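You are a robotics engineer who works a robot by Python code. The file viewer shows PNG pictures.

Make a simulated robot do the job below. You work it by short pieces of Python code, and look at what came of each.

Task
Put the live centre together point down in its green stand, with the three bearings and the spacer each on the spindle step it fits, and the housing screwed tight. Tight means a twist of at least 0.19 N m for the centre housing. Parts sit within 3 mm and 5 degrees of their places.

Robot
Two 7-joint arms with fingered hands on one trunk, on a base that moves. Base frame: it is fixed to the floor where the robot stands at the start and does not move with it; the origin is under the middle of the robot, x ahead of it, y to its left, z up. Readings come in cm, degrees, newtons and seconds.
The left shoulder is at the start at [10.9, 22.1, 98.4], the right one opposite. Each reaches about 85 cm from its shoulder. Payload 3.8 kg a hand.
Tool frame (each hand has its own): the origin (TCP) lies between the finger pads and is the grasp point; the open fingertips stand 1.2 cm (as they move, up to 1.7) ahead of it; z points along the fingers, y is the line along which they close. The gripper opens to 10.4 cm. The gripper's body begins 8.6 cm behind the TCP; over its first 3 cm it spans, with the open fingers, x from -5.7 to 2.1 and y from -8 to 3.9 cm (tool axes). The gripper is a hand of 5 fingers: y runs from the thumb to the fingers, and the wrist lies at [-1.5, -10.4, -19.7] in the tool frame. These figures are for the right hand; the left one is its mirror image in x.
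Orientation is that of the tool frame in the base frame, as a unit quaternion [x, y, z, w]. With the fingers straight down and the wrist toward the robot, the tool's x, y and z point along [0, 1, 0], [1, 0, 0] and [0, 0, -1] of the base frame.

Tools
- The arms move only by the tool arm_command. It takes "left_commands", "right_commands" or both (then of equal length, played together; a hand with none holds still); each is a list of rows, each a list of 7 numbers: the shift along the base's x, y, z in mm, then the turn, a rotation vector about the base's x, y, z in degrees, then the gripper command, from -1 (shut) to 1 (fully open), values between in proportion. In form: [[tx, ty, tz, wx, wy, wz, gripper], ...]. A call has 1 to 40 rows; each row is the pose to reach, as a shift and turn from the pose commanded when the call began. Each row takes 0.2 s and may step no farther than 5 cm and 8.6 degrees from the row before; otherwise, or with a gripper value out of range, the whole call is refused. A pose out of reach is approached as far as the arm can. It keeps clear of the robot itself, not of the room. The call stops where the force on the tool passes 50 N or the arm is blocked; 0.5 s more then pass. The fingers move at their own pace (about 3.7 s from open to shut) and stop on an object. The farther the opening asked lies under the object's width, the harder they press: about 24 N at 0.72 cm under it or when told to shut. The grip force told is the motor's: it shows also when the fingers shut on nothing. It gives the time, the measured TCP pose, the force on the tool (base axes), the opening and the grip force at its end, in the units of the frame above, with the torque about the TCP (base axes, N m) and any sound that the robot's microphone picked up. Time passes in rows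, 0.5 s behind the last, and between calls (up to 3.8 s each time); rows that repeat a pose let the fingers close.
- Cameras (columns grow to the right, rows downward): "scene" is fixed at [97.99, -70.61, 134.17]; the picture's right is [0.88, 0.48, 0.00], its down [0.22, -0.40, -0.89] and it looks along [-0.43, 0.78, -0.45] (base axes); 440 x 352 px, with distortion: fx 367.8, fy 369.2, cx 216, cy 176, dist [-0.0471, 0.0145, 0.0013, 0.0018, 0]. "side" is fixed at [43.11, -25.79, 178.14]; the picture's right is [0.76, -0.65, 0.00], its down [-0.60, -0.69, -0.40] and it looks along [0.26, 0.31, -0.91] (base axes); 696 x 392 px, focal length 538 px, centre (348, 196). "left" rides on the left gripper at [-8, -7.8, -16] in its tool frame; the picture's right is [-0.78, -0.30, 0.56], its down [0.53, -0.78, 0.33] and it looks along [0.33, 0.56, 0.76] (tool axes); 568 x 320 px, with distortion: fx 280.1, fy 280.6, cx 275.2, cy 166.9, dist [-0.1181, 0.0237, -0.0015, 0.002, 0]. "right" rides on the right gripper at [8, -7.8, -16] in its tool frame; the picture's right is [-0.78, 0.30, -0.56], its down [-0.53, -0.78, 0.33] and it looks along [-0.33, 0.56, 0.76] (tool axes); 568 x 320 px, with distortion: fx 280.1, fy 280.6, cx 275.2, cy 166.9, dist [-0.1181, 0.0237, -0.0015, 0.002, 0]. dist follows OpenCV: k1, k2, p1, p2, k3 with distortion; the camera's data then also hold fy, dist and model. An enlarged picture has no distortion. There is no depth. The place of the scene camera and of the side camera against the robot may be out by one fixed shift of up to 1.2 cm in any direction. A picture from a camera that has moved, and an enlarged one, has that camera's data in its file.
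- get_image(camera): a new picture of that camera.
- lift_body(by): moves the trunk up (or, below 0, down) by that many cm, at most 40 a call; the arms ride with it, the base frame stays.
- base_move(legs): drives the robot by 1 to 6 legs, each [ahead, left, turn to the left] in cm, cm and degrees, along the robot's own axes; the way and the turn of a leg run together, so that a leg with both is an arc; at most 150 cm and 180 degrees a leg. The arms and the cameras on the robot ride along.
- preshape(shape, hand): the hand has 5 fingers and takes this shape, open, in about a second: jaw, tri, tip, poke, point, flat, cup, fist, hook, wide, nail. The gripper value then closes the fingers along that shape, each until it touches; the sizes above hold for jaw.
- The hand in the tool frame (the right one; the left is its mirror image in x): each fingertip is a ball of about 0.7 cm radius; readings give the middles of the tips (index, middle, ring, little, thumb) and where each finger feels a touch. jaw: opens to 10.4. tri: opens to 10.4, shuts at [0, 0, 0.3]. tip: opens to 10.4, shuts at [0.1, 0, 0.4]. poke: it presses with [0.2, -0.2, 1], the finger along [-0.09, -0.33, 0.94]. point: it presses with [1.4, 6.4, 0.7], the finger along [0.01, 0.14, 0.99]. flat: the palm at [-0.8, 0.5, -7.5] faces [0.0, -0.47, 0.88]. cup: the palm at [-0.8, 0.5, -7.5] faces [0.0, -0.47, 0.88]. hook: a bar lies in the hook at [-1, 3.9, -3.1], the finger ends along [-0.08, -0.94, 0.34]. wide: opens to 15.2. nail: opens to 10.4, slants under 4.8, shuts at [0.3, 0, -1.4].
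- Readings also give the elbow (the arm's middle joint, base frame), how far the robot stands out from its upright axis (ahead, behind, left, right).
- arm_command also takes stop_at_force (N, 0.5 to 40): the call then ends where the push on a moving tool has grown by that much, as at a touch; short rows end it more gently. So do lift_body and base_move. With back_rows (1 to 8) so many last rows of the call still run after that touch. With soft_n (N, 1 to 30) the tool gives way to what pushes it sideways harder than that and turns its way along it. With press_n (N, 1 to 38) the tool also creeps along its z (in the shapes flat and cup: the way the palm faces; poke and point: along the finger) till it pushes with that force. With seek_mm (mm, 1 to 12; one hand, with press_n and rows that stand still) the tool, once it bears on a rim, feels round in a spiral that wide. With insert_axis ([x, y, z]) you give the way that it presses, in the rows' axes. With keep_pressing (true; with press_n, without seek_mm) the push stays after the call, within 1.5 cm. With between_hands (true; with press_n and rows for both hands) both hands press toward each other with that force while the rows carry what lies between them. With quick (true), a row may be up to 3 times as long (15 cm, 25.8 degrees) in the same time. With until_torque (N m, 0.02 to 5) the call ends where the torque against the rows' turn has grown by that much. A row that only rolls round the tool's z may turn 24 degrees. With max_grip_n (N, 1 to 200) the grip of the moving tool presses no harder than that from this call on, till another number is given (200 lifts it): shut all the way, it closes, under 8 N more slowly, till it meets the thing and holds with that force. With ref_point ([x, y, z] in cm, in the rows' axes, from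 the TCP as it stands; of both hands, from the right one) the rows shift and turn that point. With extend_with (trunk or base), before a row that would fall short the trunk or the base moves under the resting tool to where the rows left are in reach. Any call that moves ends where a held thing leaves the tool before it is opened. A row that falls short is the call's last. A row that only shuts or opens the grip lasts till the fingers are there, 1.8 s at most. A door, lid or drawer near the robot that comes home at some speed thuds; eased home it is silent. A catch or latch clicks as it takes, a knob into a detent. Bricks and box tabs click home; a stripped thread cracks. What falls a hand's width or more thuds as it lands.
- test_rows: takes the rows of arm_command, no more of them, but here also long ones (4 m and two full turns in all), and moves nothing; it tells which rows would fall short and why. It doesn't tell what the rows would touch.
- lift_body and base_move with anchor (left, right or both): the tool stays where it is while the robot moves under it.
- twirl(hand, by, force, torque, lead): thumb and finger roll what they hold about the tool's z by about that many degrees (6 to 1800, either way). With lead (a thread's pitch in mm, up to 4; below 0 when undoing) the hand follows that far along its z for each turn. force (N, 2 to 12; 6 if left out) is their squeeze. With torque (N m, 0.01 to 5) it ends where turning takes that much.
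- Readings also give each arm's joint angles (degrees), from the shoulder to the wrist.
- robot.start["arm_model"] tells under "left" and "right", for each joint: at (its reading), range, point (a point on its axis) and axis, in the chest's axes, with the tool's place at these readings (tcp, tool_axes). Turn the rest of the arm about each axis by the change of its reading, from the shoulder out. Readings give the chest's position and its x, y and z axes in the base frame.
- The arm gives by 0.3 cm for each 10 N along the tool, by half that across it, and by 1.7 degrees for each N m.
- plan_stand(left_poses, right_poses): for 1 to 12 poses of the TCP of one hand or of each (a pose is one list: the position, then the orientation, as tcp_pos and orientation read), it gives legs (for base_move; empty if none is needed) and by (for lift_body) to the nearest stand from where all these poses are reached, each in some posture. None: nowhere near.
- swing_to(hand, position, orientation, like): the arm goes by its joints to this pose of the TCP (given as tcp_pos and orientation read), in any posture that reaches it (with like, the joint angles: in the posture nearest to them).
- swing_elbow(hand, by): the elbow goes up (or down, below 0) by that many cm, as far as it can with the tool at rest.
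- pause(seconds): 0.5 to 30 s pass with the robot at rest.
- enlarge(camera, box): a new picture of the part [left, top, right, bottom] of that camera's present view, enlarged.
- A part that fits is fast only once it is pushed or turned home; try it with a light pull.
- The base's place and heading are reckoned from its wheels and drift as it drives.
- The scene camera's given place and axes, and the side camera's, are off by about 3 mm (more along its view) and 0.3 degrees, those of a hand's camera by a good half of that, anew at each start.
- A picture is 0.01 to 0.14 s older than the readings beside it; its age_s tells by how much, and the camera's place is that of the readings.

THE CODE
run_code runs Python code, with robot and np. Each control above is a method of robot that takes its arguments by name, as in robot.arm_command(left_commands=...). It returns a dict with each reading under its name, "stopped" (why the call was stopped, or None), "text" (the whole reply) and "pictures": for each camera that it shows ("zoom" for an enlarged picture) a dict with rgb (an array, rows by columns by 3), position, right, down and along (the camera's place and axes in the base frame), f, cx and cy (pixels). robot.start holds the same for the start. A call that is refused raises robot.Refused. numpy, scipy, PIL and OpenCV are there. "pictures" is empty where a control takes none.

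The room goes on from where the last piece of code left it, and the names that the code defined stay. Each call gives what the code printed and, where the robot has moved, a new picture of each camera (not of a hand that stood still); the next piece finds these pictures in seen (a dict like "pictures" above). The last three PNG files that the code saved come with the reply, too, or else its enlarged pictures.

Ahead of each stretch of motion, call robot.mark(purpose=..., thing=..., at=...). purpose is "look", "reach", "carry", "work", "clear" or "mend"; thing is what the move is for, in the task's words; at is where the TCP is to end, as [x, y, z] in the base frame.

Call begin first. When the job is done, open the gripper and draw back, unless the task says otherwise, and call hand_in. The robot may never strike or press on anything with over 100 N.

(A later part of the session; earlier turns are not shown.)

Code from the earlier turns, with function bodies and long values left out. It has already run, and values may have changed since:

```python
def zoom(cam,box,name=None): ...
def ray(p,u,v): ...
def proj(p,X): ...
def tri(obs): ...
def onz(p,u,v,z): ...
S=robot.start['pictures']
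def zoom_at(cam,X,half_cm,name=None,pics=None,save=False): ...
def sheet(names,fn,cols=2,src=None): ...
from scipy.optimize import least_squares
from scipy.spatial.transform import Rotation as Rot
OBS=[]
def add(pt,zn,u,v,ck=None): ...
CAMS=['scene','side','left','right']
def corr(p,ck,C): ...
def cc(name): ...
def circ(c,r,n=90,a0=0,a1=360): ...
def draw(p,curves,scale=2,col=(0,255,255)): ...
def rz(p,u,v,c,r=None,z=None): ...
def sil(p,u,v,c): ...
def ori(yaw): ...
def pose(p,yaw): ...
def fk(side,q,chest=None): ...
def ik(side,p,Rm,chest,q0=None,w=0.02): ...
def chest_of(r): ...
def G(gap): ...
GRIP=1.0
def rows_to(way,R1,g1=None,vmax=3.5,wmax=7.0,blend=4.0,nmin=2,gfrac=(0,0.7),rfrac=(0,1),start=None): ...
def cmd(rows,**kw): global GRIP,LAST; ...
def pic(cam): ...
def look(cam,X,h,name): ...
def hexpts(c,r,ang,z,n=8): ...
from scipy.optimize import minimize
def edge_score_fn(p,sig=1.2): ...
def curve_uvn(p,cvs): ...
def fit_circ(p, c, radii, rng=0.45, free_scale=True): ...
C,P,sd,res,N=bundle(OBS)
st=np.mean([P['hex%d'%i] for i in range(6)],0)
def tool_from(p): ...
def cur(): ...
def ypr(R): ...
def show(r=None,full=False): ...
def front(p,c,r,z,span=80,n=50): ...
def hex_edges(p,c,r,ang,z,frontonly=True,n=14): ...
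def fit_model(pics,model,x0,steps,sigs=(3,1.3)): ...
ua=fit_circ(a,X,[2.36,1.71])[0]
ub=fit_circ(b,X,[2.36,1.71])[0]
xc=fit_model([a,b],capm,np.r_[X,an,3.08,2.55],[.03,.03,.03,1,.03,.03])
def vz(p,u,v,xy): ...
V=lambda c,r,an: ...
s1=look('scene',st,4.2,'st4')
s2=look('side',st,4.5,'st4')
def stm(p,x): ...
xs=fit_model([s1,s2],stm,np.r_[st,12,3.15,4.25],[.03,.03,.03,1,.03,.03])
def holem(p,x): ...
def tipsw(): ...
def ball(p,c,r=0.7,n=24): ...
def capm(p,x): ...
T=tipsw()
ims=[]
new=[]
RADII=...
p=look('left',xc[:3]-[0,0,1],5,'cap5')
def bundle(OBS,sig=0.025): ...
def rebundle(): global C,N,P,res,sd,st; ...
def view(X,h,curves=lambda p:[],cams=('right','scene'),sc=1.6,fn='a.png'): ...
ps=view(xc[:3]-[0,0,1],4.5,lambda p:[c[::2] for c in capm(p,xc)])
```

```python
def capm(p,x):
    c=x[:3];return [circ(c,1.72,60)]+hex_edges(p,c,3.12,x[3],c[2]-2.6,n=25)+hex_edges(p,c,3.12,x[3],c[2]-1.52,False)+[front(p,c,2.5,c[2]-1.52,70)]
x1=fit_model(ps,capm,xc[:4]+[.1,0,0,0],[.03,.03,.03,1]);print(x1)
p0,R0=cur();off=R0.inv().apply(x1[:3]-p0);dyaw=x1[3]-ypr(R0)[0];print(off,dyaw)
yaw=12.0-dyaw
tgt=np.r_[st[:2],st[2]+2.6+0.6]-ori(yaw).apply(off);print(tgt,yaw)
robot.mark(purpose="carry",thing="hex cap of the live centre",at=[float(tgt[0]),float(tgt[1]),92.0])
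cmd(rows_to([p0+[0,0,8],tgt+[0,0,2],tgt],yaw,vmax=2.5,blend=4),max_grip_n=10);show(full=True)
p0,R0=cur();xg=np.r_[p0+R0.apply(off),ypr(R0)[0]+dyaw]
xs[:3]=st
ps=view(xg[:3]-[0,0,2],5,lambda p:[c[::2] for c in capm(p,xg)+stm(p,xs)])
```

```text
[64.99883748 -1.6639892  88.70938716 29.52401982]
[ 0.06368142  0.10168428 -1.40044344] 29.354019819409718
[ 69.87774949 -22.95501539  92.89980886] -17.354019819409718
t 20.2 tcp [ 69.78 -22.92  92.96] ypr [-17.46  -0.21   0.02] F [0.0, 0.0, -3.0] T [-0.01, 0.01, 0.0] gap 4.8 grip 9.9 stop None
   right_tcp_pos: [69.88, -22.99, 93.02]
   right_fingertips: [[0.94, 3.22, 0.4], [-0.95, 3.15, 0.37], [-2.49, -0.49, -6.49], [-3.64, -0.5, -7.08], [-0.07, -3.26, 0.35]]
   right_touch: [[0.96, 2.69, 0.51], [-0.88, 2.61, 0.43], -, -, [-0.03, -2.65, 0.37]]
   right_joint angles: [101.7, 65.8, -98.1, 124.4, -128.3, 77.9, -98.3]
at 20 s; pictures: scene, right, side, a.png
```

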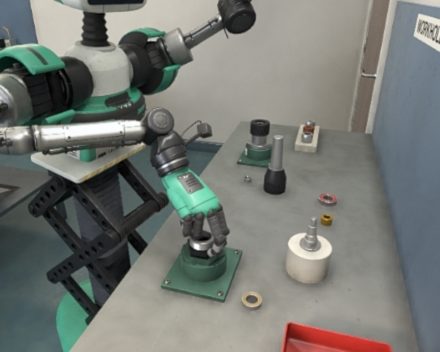

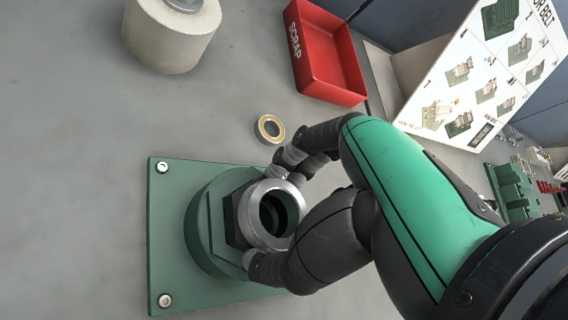

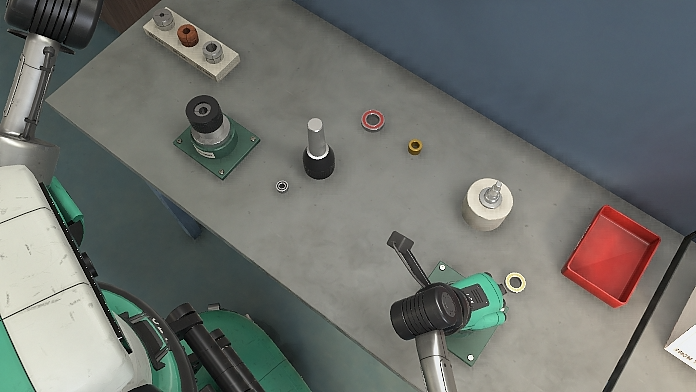

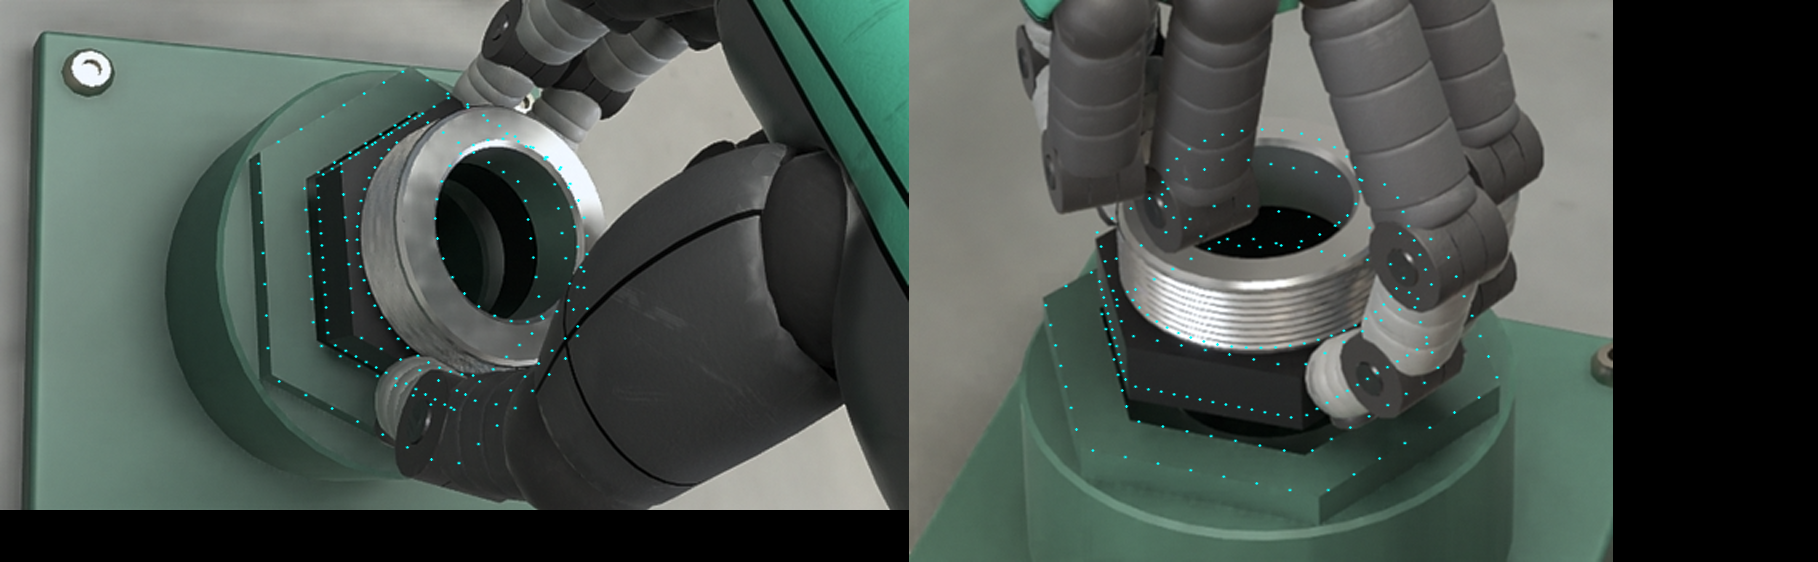

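```python
def shifted(p,du,dv,at):
    d=np.array(at)-p['position'];d/=np.linalg.norm(d);e1=np.cross(d,[0,0,1]);e1/=np.linalg.norm(e1);e2=np.cross(d,e1)
    return {**p,'position':p['position']+du*e1+dv*e2}
def stand_front(p,x=None):
    c=st;return hex_edges(p,c,4.25,12,c[2],n=25)+hex_edges(p,c,4.25,12,c[2]-.6,n=12)+hex_edges(p,c,3.17,12,c[2],n=20)
def reg_stand(p):
    sc=edge_score_fn(p,2.0);best=max(((sc(*curve_uvn(shifted(p,a,b,st),stand_front(p))).mean(),a,b) for a in np.arange(-.3,.31,.03) for b in np.arange(-.3,.31,.03)))
    sc=edge_score_fn(p,1.2)
    s=minimize(lambda x:-sc(*curve_uvn(shifted(p,*x,st),stand_front(p))).mean(),best[1:],method='Nelder-Mead',options={'initial_simplex':np.array(best[1:])+[[0,0],[.015,0],[0,.015]],'xatol':1e-3})
    q=shifted(p,*s.x,st);print('reg shift',(q['position']-p['position']).round(3));return q
def tilt(cvs,c,tx,ty):
    R=Rot.from_rotvec([tx,ty,0],degrees=True);return [R.apply(cv-c)+c for cv in cvs]
def verts(p,c,r,ang,z0,z1):
    out=[]
    for i in range(6):
        v=np.array(V(c,r,ang+60*i));d=(np.array(p['position'])[:2]-v)
        if (v-c[:2])@d/r/np.linalg.norm(d)>-0.3: out.append(np.array([[v[0],v[1],z] for z in np.linspace(z0+.1,z1-.1,10)]))
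    return out
def cap6(p,x):
    b=x[:3];c=b+[0,0,2.6]
    return tilt([circ(c,1.72,80)]+hex_edges(p,c,3.12,x[3],b[2],n=20)+hex_edges(p,c,3.12,x[3],b[2]+1.09,n=20)+[front(p,c,2.5,b[2]+1.09,70)]+verts(p,c,3.12,x[3],b[2],b[2]+1.09),b,x[4],x[5])
pr=[reg_stand(p) for p in ps]
x6=fit_model(pr,cap6,np.r_[xg[:3]-[0,0.1,2.7],xg[3],0,0],[.04,.04,.04,1,1,1],sigs=(2.5,1.2));print(x6,x6[:3]-st)
sheet([draw(p,[c[::2] for c in cap6(p,x6)+stand_front(p)],2) [:,200:1000] if i==0 else draw(p,[c[::2] for c in cap6(p,x6)+stand_front(p)],2) for i,p in enumerate(pr)],'a.png')
```

```text
reg shift [-0.028  0.027 -0.023]
reg shift [0.004 0.013 0.012]
[ 69.90380741 -22.88627753  91.59946656  12.44553798   0.93904397   0.02066659] [-0.08999227  0.0382851   0.49921426]
at 20 s; pictures: a.png
```

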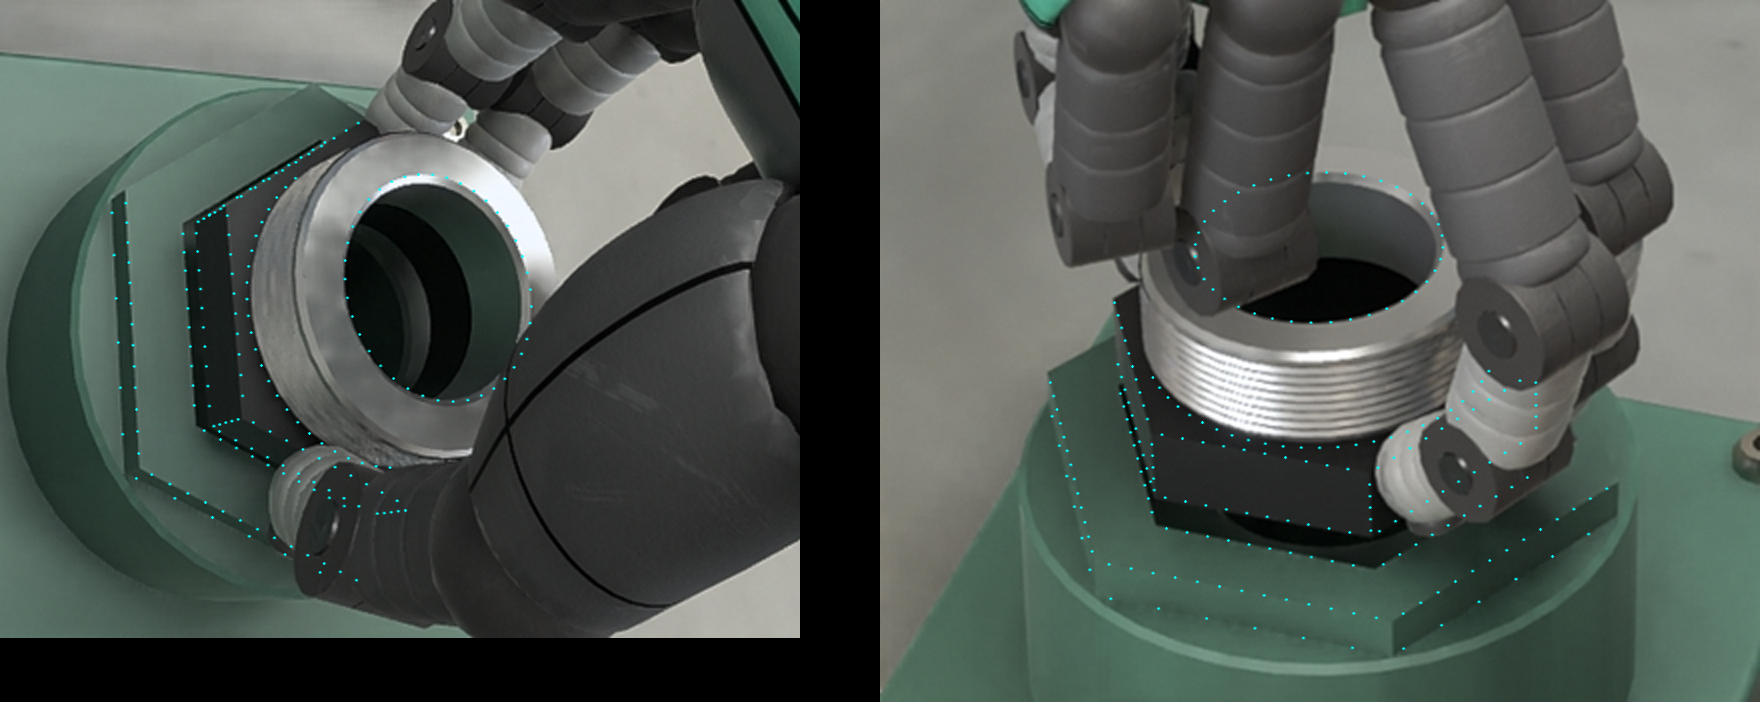

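```python
def gam(p,g=0.5): return {**p,'rgb':(255*(p['rgb']/255.)**g).astype(np.uint8)}
def cap6(p,x):
    b=x[:3];c=b+[0,0,2.6];hand=np.linalg.norm(p['position']-b)<35
    top=[circ(c-[0,0,.1],1.62,60)] if hand else [circ(c,1.72,60)]
    return tilt(top+hex_edges(p,c,3.12,x[3],b[2],n=30)+hex_edges(p,c,3.12,x[3],b[2]+1.1,n=30)+verts(p,c,3.12,x[3],b[2],b[2]+1.09),b,x[4],x[5])
pg=[gam(p) for p in pr]
x6=fit_model(pg,cap6,x6+[0,.05,0,0,0,0],[.03,.03,.03,.5,.5,.5],sigs=(1.5,1.0));print(x6,x6[:3]-st)
sheet([draw(p,[c[::3] for c in cap6(p,x6)+stand_front(p)],3) [100:850,400:1250] if i==0 else draw(p,[c[::3] for c in cap6(p,x6)+stand_front(p)],3)[200:950,250:1100] for i,p in enumerate(pg)],'a.png')
```

```text
[ 69.92736794 -22.88993006  91.55222621  12.39448836   0.59569911  -1.00032499] [-0.06643174  0.03463257  0.45197391]
at 20 s; pictures: a.png
```

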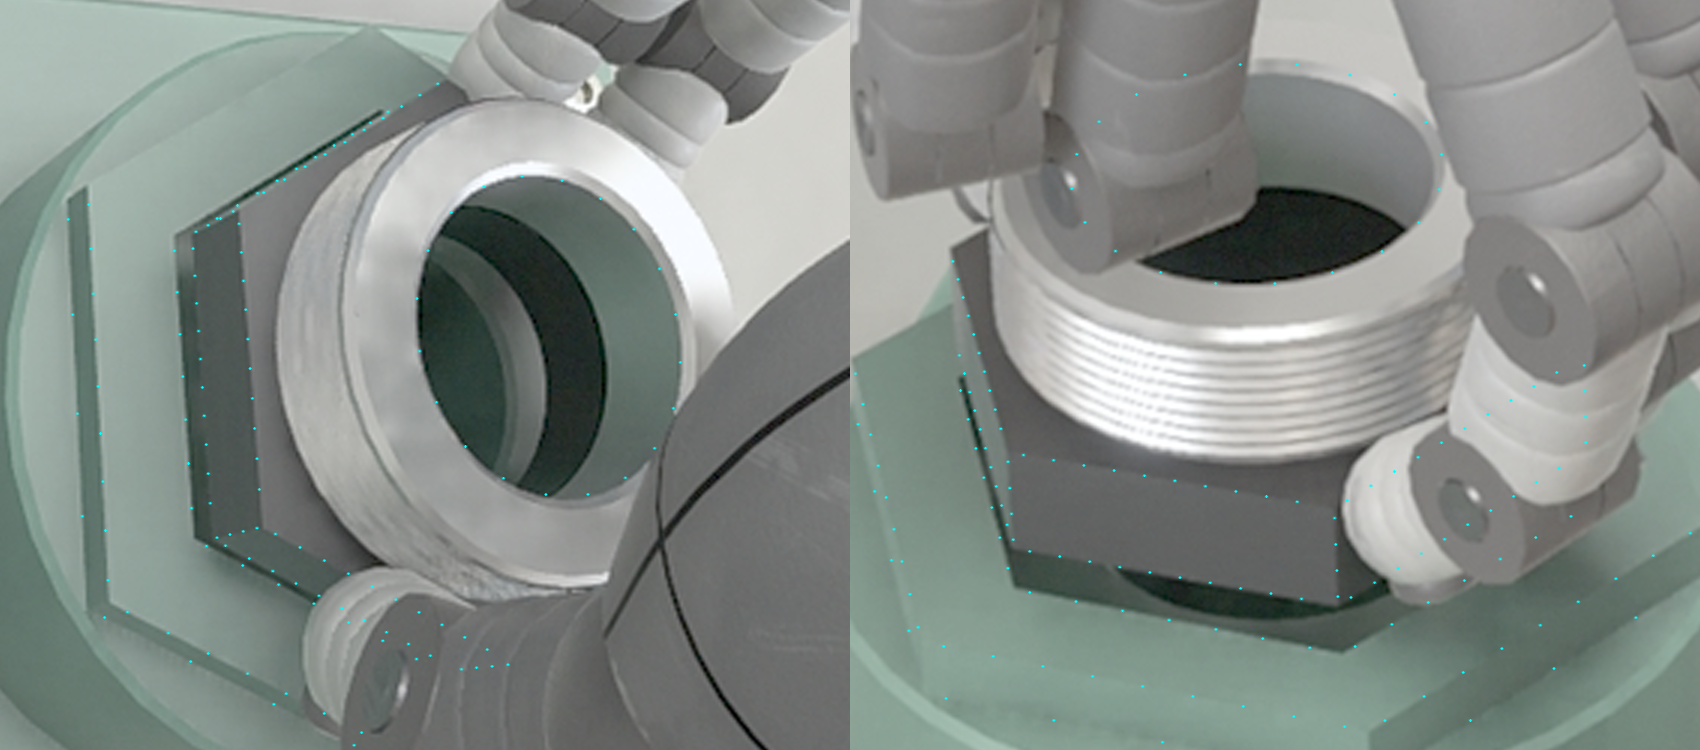

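```python
pb,Rb=cur();off6=Rb.inv().apply(x6[:3]-pb)
rows=[[0.7*min(1,i/2),-0.35*min(1,i/2),-1.3*i,0,0,-0.4*min(1,i/2),GRIP] for i in range(1,8)]
cmd(rows,stop_at_force=3);show(full=True)
def capcheck(x0):
    ps=[look(c,st+[0,0,.8],4.6,'g') for c in('right','scene')]
    pg=[gam(reg_stand(p)) for p in ps]
    x=fit_model(pg,cap6,x0,[.04,.04,.04,.7,1,1],sigs=(2.5,1.1));print(x,x[:3]-st)
    sheet([draw(p,[c[::3] for c in cap6(p,x)+stand_front(p)],2) [:,200:1000] if i==0 else draw(p,[c[::3] for c in cap6(p,x)+stand_front(p)],2) for i,p in enumerate(pg)],'a.png');return x
p0,R0=cur();x7=capcheck(np.r_[p0+R0.apply(off6),12,x6[4:]])
```

```text
t 22.5 tcp [ 69.83 -22.98  92.28] ypr [-17.93   0.     0.31] F [-0.4, -0.5, -1.7] T [-0.03, -0.05, -0.02] gap 4.84 grip 9.8 stop stopped in row 7 (right hand): the force on the tool changed by as much as was asked; the commanded pose now lies on the row's line, as far along as the tool got
   right_tcp_pos: [69.88, -23.0, 92.43]
   right_fingertips: [[0.94, 3.22, 0.4], [-0.95, 3.15, 0.37], [-2.49, -0.49, -6.49], [-3.64, -0.5, -7.08], [-0.07, -3.26, 0.35]]
   right_touch: [[0.88, 2.73, 0.4], [-0.95, 2.81, 0.46], -, -, [0.01, -2.67, 0.48]]
   right_joint angles: [100.8, 65.6, -98.4, 123.9, -128.9, 77.3, -97.5]
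   stopped in row 7 (right hand): the force on the tool changed by as much as was asked; the commanded pose now lies on the row's line, as far along as the tool got
reg shift [-0.015  0.089 -0.055]
reg shift [0.001 0.006 0.006]
[ 70.02409813 -23.00140615  91.01273122  12.30513627  -3.24840471  -3.22188433] [ 0.03029845 -0.07684352 -0.08752108]
at 22 s; pictures: scene, right, side, a.png
```

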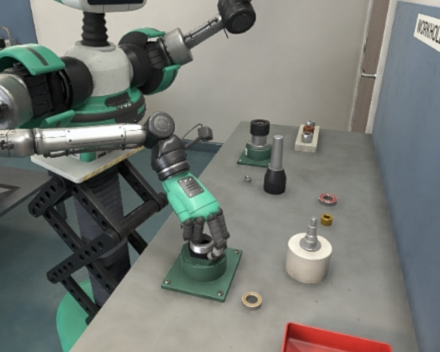

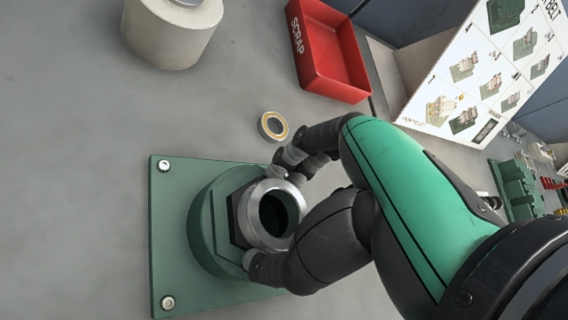

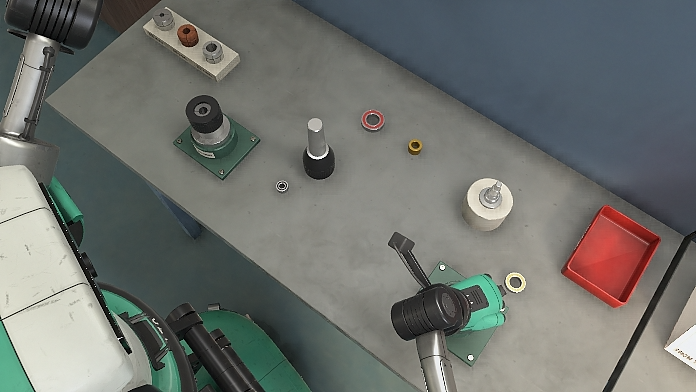

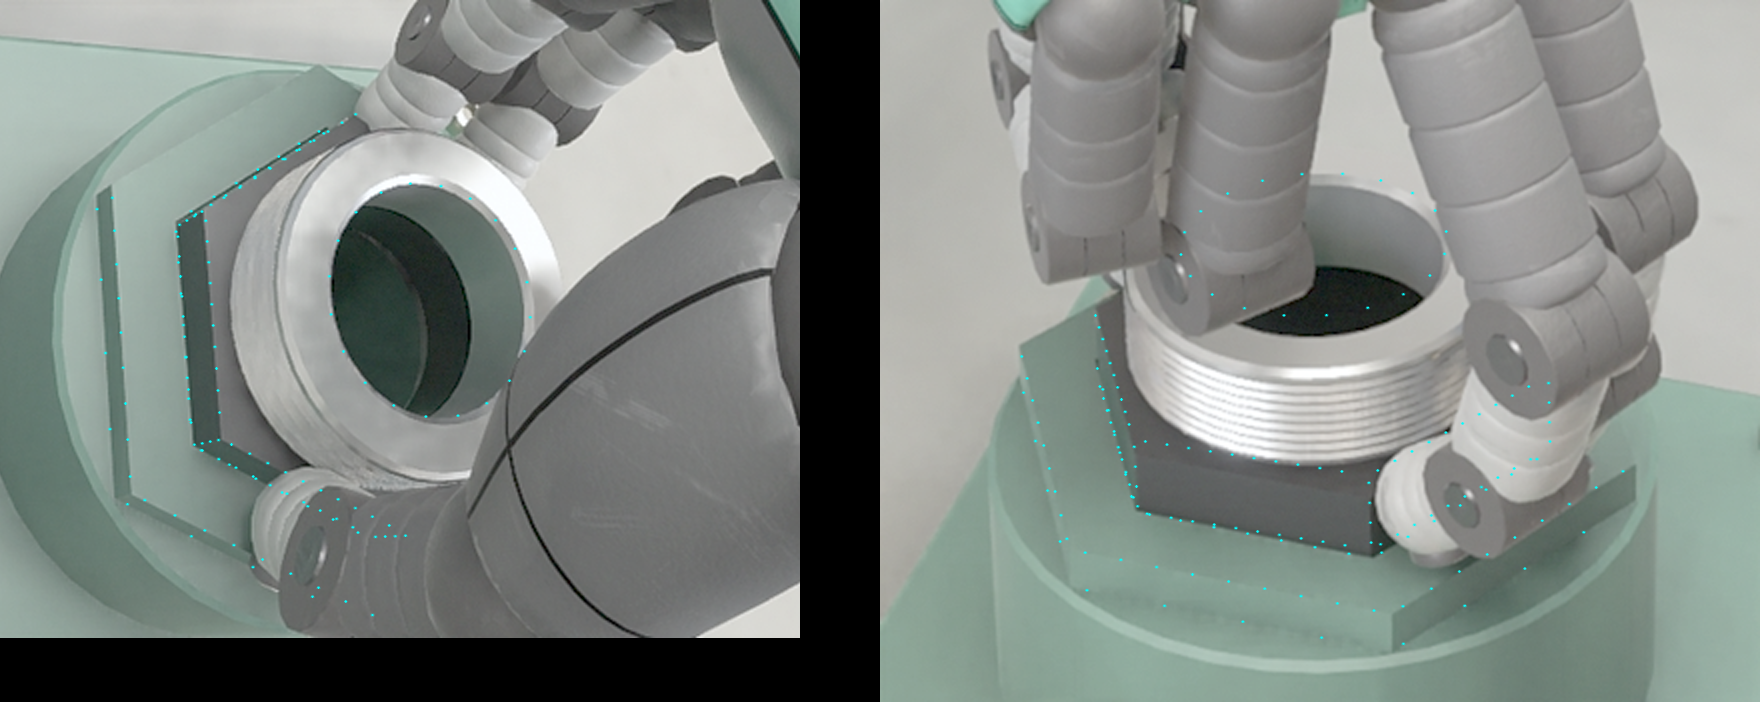

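```python
def cap6(p,x):
    b=x[:3];c=b+[0,0,2.6];hand=np.linalg.norm(p['position']-b)<45
    top=[circ(c-[0,0,.1],1.62,90)] if hand else [circ(c,1.72,90)]
    return tilt(top+hex_edges(p,c,3.12,x[3],b[2]+1.1,n=20)+[front(p,c,2.47,b[2]+1.17,60)],b,x[4],x[5])
x7=capcheck(np.r_[st-[0,0,.23],12,0,0])
```

```text
reg shift [-0.015  0.089 -0.055]
reg shift [0.002 0.007 0.006]
[ 70.00042262 -22.98617678  90.85119758  11.32146031  -1.36641156  -1.27767797] [ 0.00662295 -0.06161416 -0.24905472]
at 22 s; pictures: a.png
```

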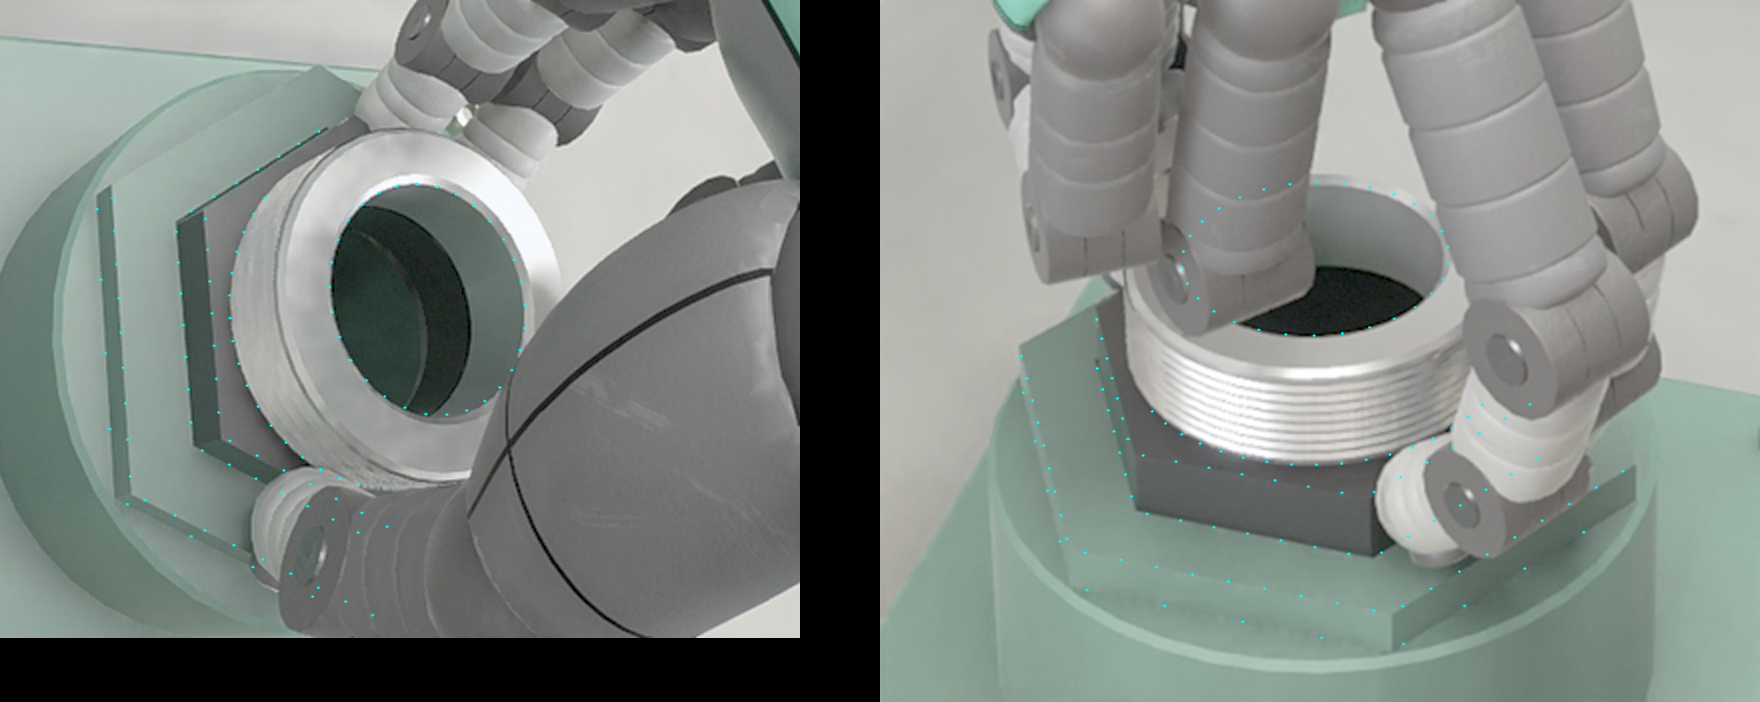

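```python
robot.mark(purpose="clear",thing="hex cap of the live centre",at=[69.8,-23.0,92.5])
cmd([[0,0,0.5,0,0,0,G(6.0)],[0,0,1.0,0,0,0,G(6.4)],[0,0,1.5,0,0,0,G(6.4)]]);show(full=True)
x7=capcheck(np.r_[st-[0,0,.6],12,0,0])
```

```text
t 24.4 tcp [ 69.91 -22.84  92.39] ypr [-17.91   0.15   0.43] F [-0.2, -0.5, 0.2] T [0.0, -0.02, -0.01] gap 6.41 grip 0.1 stop None
   right_tcp_pos: [69.86, -22.87, 92.37]
   right_fingertips: [[0.97, 3.84, 0.34], [-0.85, 3.89, 0.33], [-2.43, -0.6, -5.58], [-3.57, -0.79, -6.21], [-0.02, -4.04, 0.27]]
   right_joint angles: [100.8, 65.5, -98.3, 123.9, -128.7, 77.4, -97.5]
reg shift [-0.115  0.033 -0.052]
reg shift [ 0.01   0.004 -0.002]
[ 69.94831154 -22.99121095  90.49260339  10.90852807  -1.92376461   0.37747552] [-0.04548813 -0.06664832 -0.60764891]
at 24 s; pictures: scene, right, side, a.png
```

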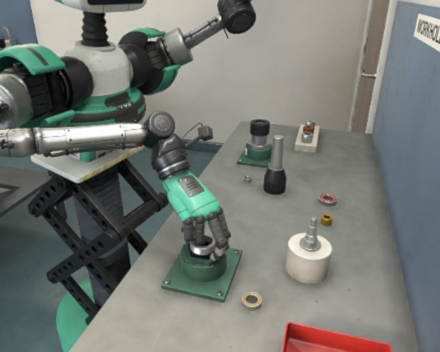

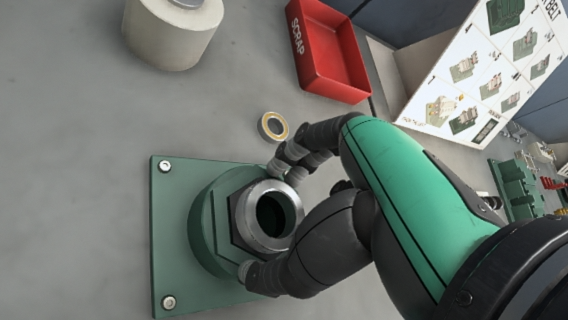

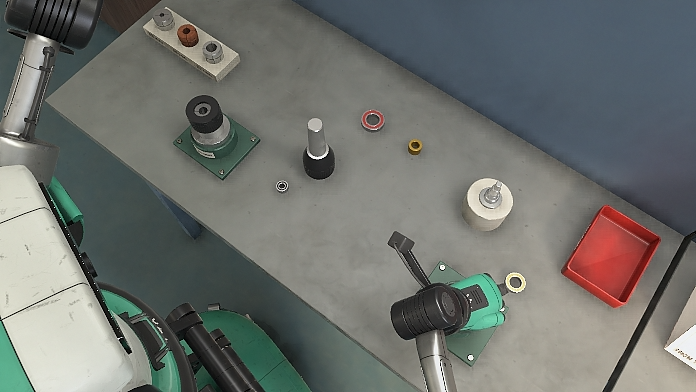

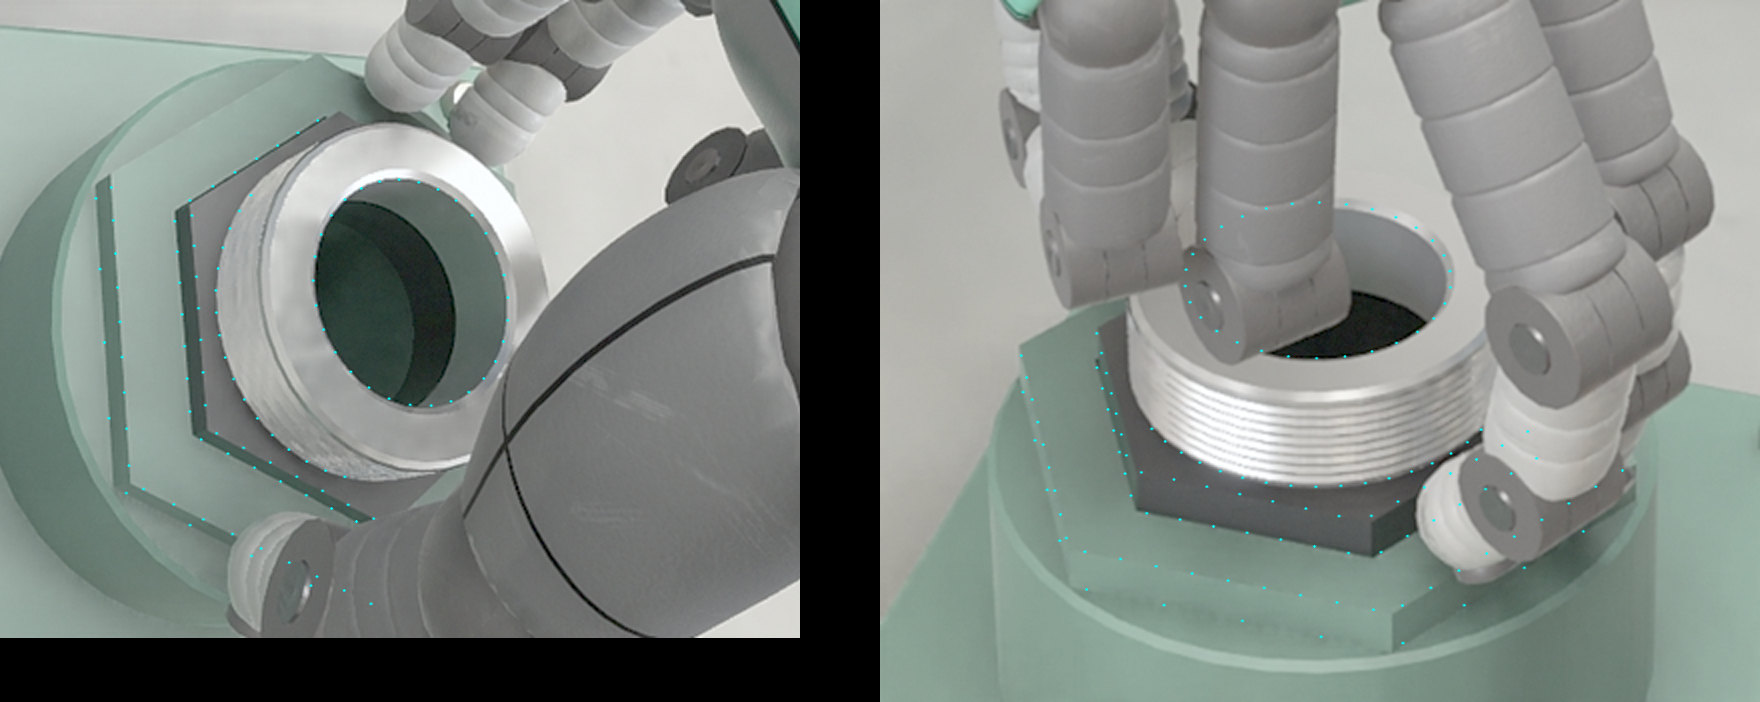

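```python
sp=P['sp'];tgt=np.r_[sp[:2],sp[2]-2.1]
robot.mark(purpose="reach",thing="spindle",at=[float(v) for v in tgt])
p0,R0=cur()
cmd(rows_to([p0+[0,0,9],np.r_[sp[:2],102.5],tgt],18,G(3.8),vmax=3.2,blend=3.5,gfrac=(.3,.75),rfrac=(.08,.85)));show(full=True)
STEPS=[(0.5,0,-1.5),(0.75,-1.5,-3.3),(1.0,-3.3,-4.3),(1.25,-4.3,-5.5),(2.0,-5.5,-5.9)]
def sil_lines(p,c,r,z0,z1,n=12,r1=None):
    d=np.array(p['position'])[:2]-c[:2];D=np.linalg.norm(d);az=np.arctan2(d[1],d[0]);out=[]
    rr=np.linspace(r,r if r1 is None else r1,n)
    for s in(1,-1):
        a=az+s*np.arccos(r/D);out.append(np.stack([c[0]+rr*np.cos(a),c[1]+rr*np.sin(a),np.linspace(z0,z1,n)],1))
    return out
def spm(p,x,steps=range(5)):
    c=x[:3];cv=[circ(c,0.39,30)]
    for i in steps:
        r,a,b=STEPS[i]
        cv+=sil_lines(p,c,r,c[2]+a-.12,c[2]+b+.05,max(4,int((a-b)*12)))+[front(p,c,r,c[2]+a-(.1 if i<4 else .04),85,int(r*30))]
    return tilt(cv,c,x[3],x[4])
ps=view(sp-[0,0,3],4.5,lambda p:[c[::2] for c in spm(p,np.r_[sp,0,0])])
```

```text
t 27.7 tcp [ 87.4  -13.26  95.71] ypr [18.06 -0.15 -0.18] F [-0.6, -0.6, -0.2] T [0.01, -0.02, -0.02] gap 3.73 grip 0.1 stop None
   right_tcp_pos: [87.33, -13.21, 95.72]
   right_fingertips: [[0.92, 2.55, 0.43], [-0.9, 2.61, 0.44], [-2.49, -0.74, -5.48], [-3.68, -0.9, -6.23], [-0.01, -2.71, 0.35]]
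   right_joint angles: [98.9, 35.1, -90.4, 74.8, -105.1, 56.3, -153.5]
at 28 s; pictures: scene, right, side, a.png
```

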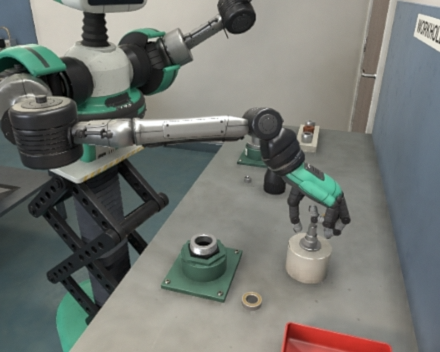

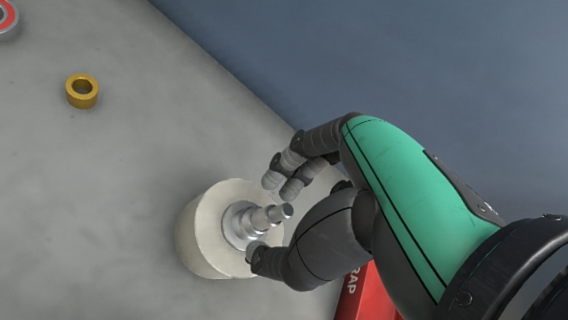

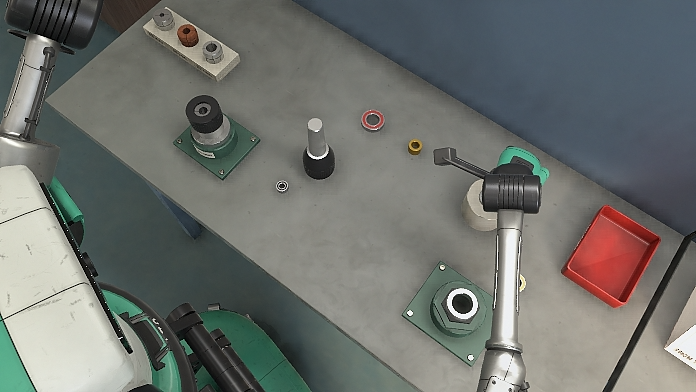

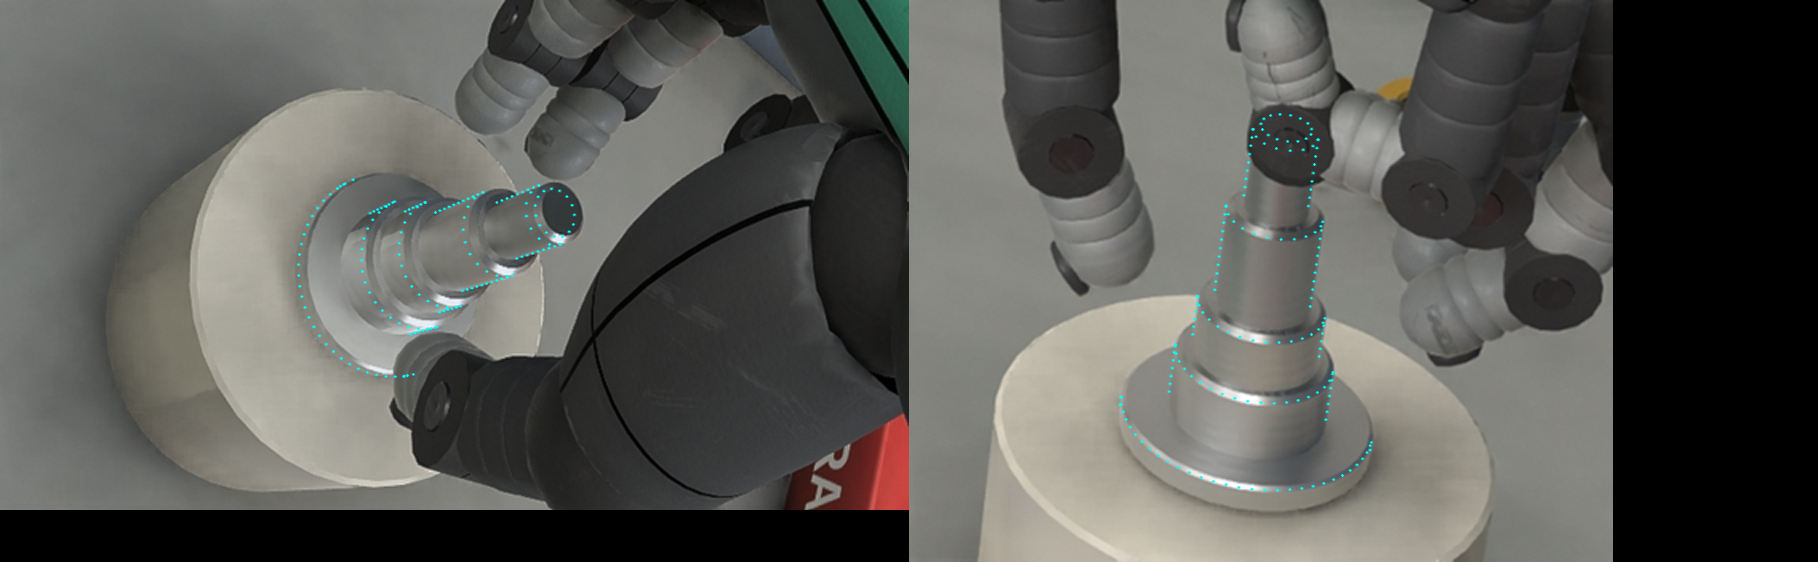

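```python
cmd([[0,0.3,0,0,0,0,G(2.8)],[0,0.6,0,0,0,0,G(2.2)],[0,0.6,0,0,0,0,-1],[0,0.6,0,0,0,0,-1]],max_grip_n=7);show(full=True)
ps=view(sp-[0,0,3],4.5,lambda p:[c[::2] for c in spm(p,np.r_[sp,0,0])],sc=1.2)
```

```text
t 31.2 tcp [ 87.28 -13.14  95.73] ypr [18.02 -0.08 -0.25] F [0.2, 1.0, -0.4] T [-0.01, -0.04, -0.02] gap 0.93 grip 6.8 stop None
   right_tcp_pos: [87.32, -13.16, 95.75]
   right_mean force: [-0.03, 0.22, 0.01]
   right_fingertips: [[0.88, 0.8, 0.46], [-0.82, 0.81, 0.35], [-2.54, -0.71, -6.29], [-3.68, -0.66, -6.71], [0.01, -1.54, 0.24]]
   right_touch: [[0.68, 0.43, 0.4], [-0.34, 0.43, 0.21], -, -, [-0.03, -0.9, 0.23]]
   right_joint angles: [98.9, 35.1, -90.4, 74.9, -105.1, 56.4, -153.4]
at 31 s; pictures: scene, right, side, a.png
```

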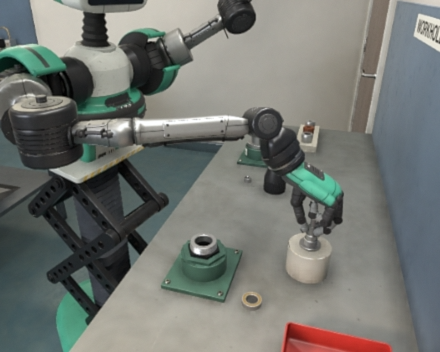

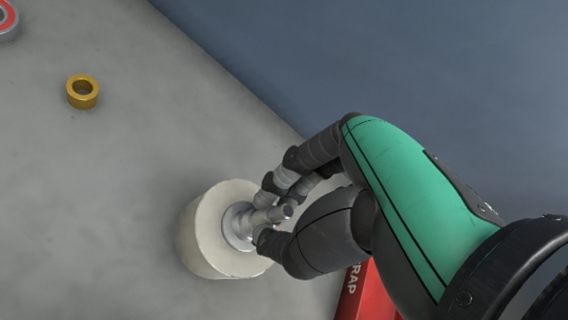

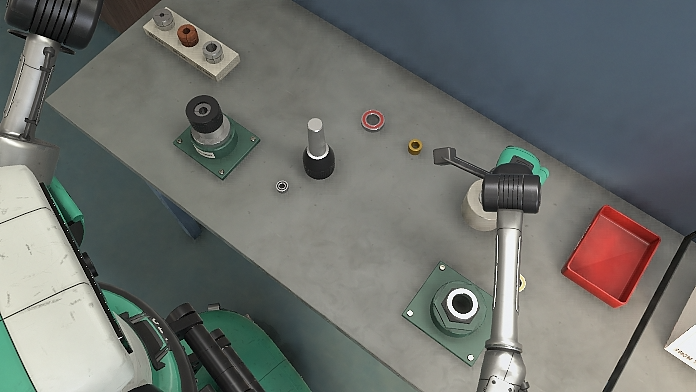

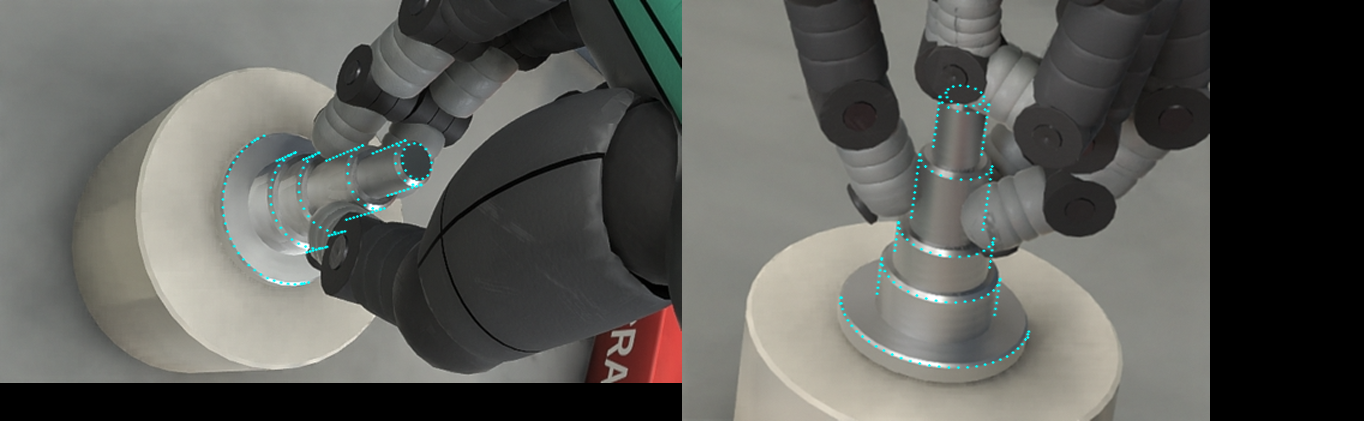

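```python
robot.mark(purpose="carry",thing="spindle",at=[70.1,-22.9,96.9])
p0,R0=cur();offs=R0.inv().apply(sp-p0)
cmd(rows_to([p0+[0,0,7.5]],None,vmax=1.3),max_grip_n=10);show(full=True)
p0,R0=cur();xg=np.r_[p0+R0.apply(offs),0,0]
ps=view(xg[:3]-[0,0,6],6.5,lambda p:[c[::2] for c in spm(p,xg)],sc=1.6)
```

```text
t 33.2 tcp [ 87.39 -13.11 103.23] ypr [17.94 -0.14 -0.17] F [0.2, -0.3, -3.6] T [-0.01, -0.02, 0.01] gap 0.6 grip 9.7 stop None
   right_tcp_pos: [87.51, -13.3, 103.35]
   right_fingertips: [[0.88, 0.8, 0.46], [-0.93, 0.51, 0.4], [-2.49, -0.52, -6.45], [-3.75, -0.63, -7.08], [0.02, -1.41, 0.26]]
   right_touch: [[0.63, 0.34, 0.41], [-0.43, 0.32, 0.42], -, -, [0.01, -0.9, 0.29]]
   right_joint angles: [104.8, 33.9, -87.0, 72.5, -100.8, 63.8, -156.7]
at 33 s; pictures: scene, right, side, a.png
```

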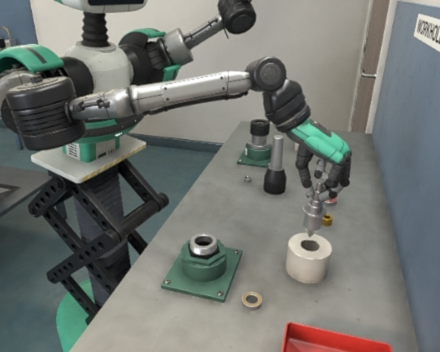

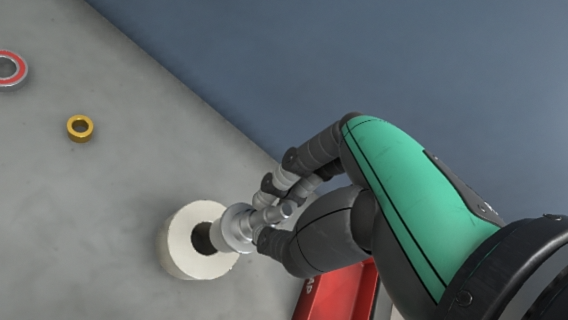

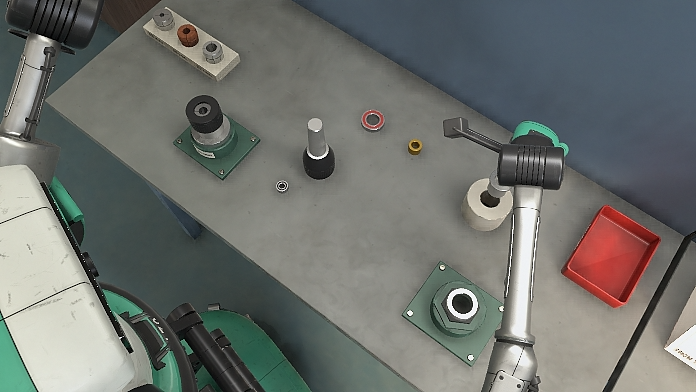

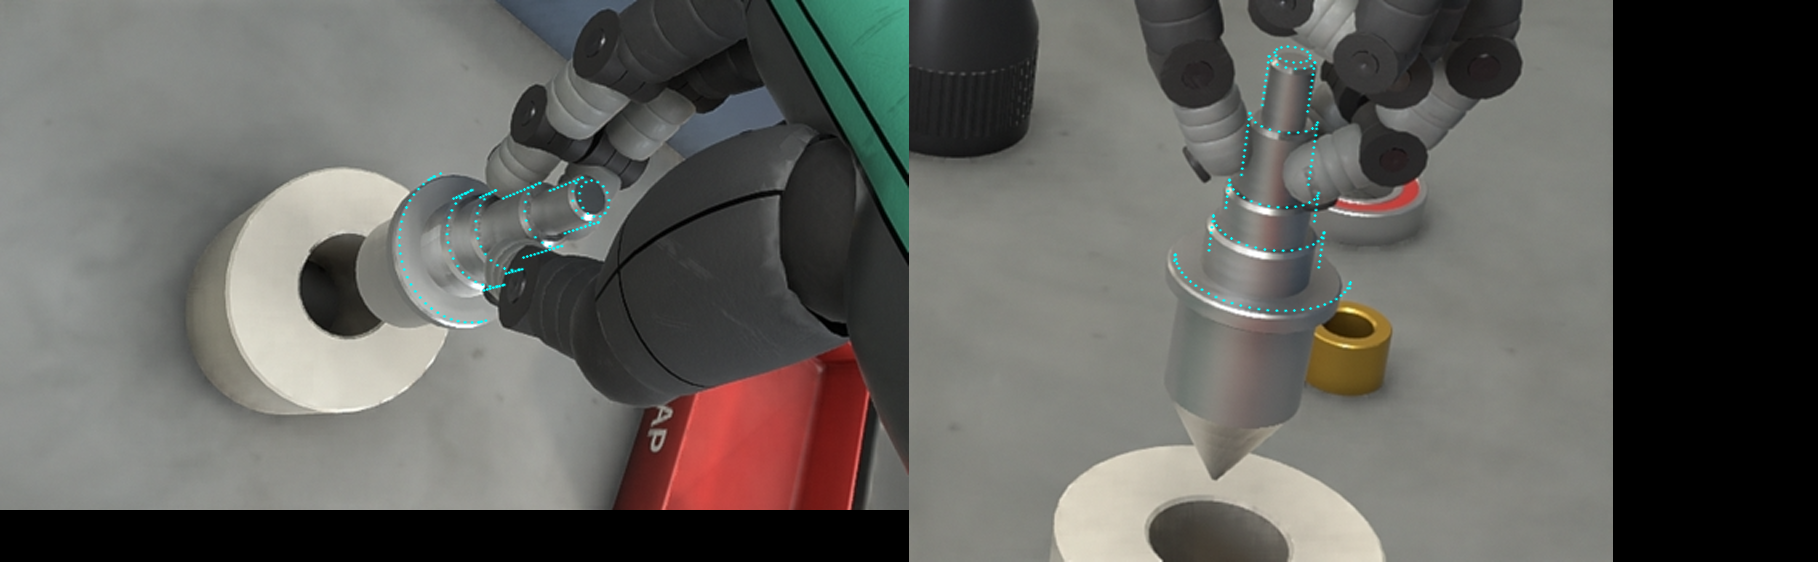

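```python
def spm2(p,x,cone=True):
    # x: centre of the collar's top, tilt
    o=x[:3];c=o+[0,0,5.5];cv=[circ(c,0.39,30)];hand=np.linalg.norm(p['position']-o)<40
    for i in (0,2,3,4):
        r,a,b=STEPS[i]
        cv+=sil_lines(p,c,r,c[2]+a-.12,c[2]+b+.05,max(4,int((a-b)*12)))+[front(p,c,r,c[2]+a-(.1 if i<4 else .04),85,int(r*25))]
    if cone:
        cv+=[front(p,c,1.6,c[2]-8.5,80,40)]
        if not hand: cv+=sil_lines(p,c,1.6,c[2]-6.9,c[2]-8.4,20)
    return tilt(cv,o,x[3],x[4])
x=fit_model(ps,spm2,np.r_[xg[:3]-[.15,0,5.55],0,2],[.04,.04,.04,1,1]);print(x)
sheet([draw(p,[c[::2] for c in spm2(p,x)],1.2) for p in ps],'b.png')
p0,R0=cur();Ro=Rot.from_rotvec([x[3],x[4],0],degrees=True)
offc=R0.inv().apply(x[:3]-p0);R1=Ro.inv()*R0;print(ypr(R1))
AX=np.array([69.97,-22.96]);ZCAP=93.1
tgt=np.r_[AX,ZCAP+3.0+0.7]-R1.apply(offc);print(tgt)
assert np.abs(x[3:]).max()<4
cmd(rows_to([p0+[-3,-1.7,1.5],np.r_[tgt[:2],105],tgt],R1,vmax=2.8,blend=2.2));show(full=True)
p0,R0=cur();xg=np.r_[p0+R0.apply(offc),0,0]
ps=[look(c,xg[:3]-[0,0,0.8],6,'g') for c in('right','scene')]
pr=[reg_stand(p) for p in ps]
x=fit_model(pr,spm2,xg,[.04,.04,.04,1,1]);print(x,x[:2]-AX)
sheet([draw(p,[c[::2] for c in spm2(p,x)+stand_front(p)+[circ(np.r_[AX,ZCAP],1.72)]],1.7) for p in pr],'a.png')
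```

```text
[ 87.26489529 -13.02052797  99.6886618    0.07945434   2.75186728]
[17.96 -2.74 -1.1 ]
[ 69.92311123 -23.04278778 100.3467615 ]
t 35.8 tcp [ 69.65 -22.94 100.23] ypr [18.13 -2.38 -1.12] F [-0.5, 0.1, -3.4] T [0.01, -0.04, -0.01] gap 0.6 grip 10.1 stop None
   right_tcp_pos: [69.86, -23.05, 100.28]
   right_fingertips: [[0.88, 0.8, 0.46], [-0.91, 0.69, 0.47], [-2.49, -0.52, -6.45], [-3.75, -0.63, -7.08], [0.02, -1.41, 0.26]]
   right_touch: [[0.6, 0.38, 0.36], [-0.48, 0.31, 0.27], -, -, [0.02, -0.93, 0.26]]
   right_joint angles: [103.0, 75.6, -87.1, 122.8, -106.3, 62.5, -146.4]
reg shift [ 0.049 -0.144  0.052]
reg shift [0.003 0.006 0.004]
[ 69.71829244 -22.97621349  96.6982432    0.66780439   0.84273019] [-0.25170756 -0.01621349]
at 36 s; pictures: scene, right, side, b.png, a.png
```

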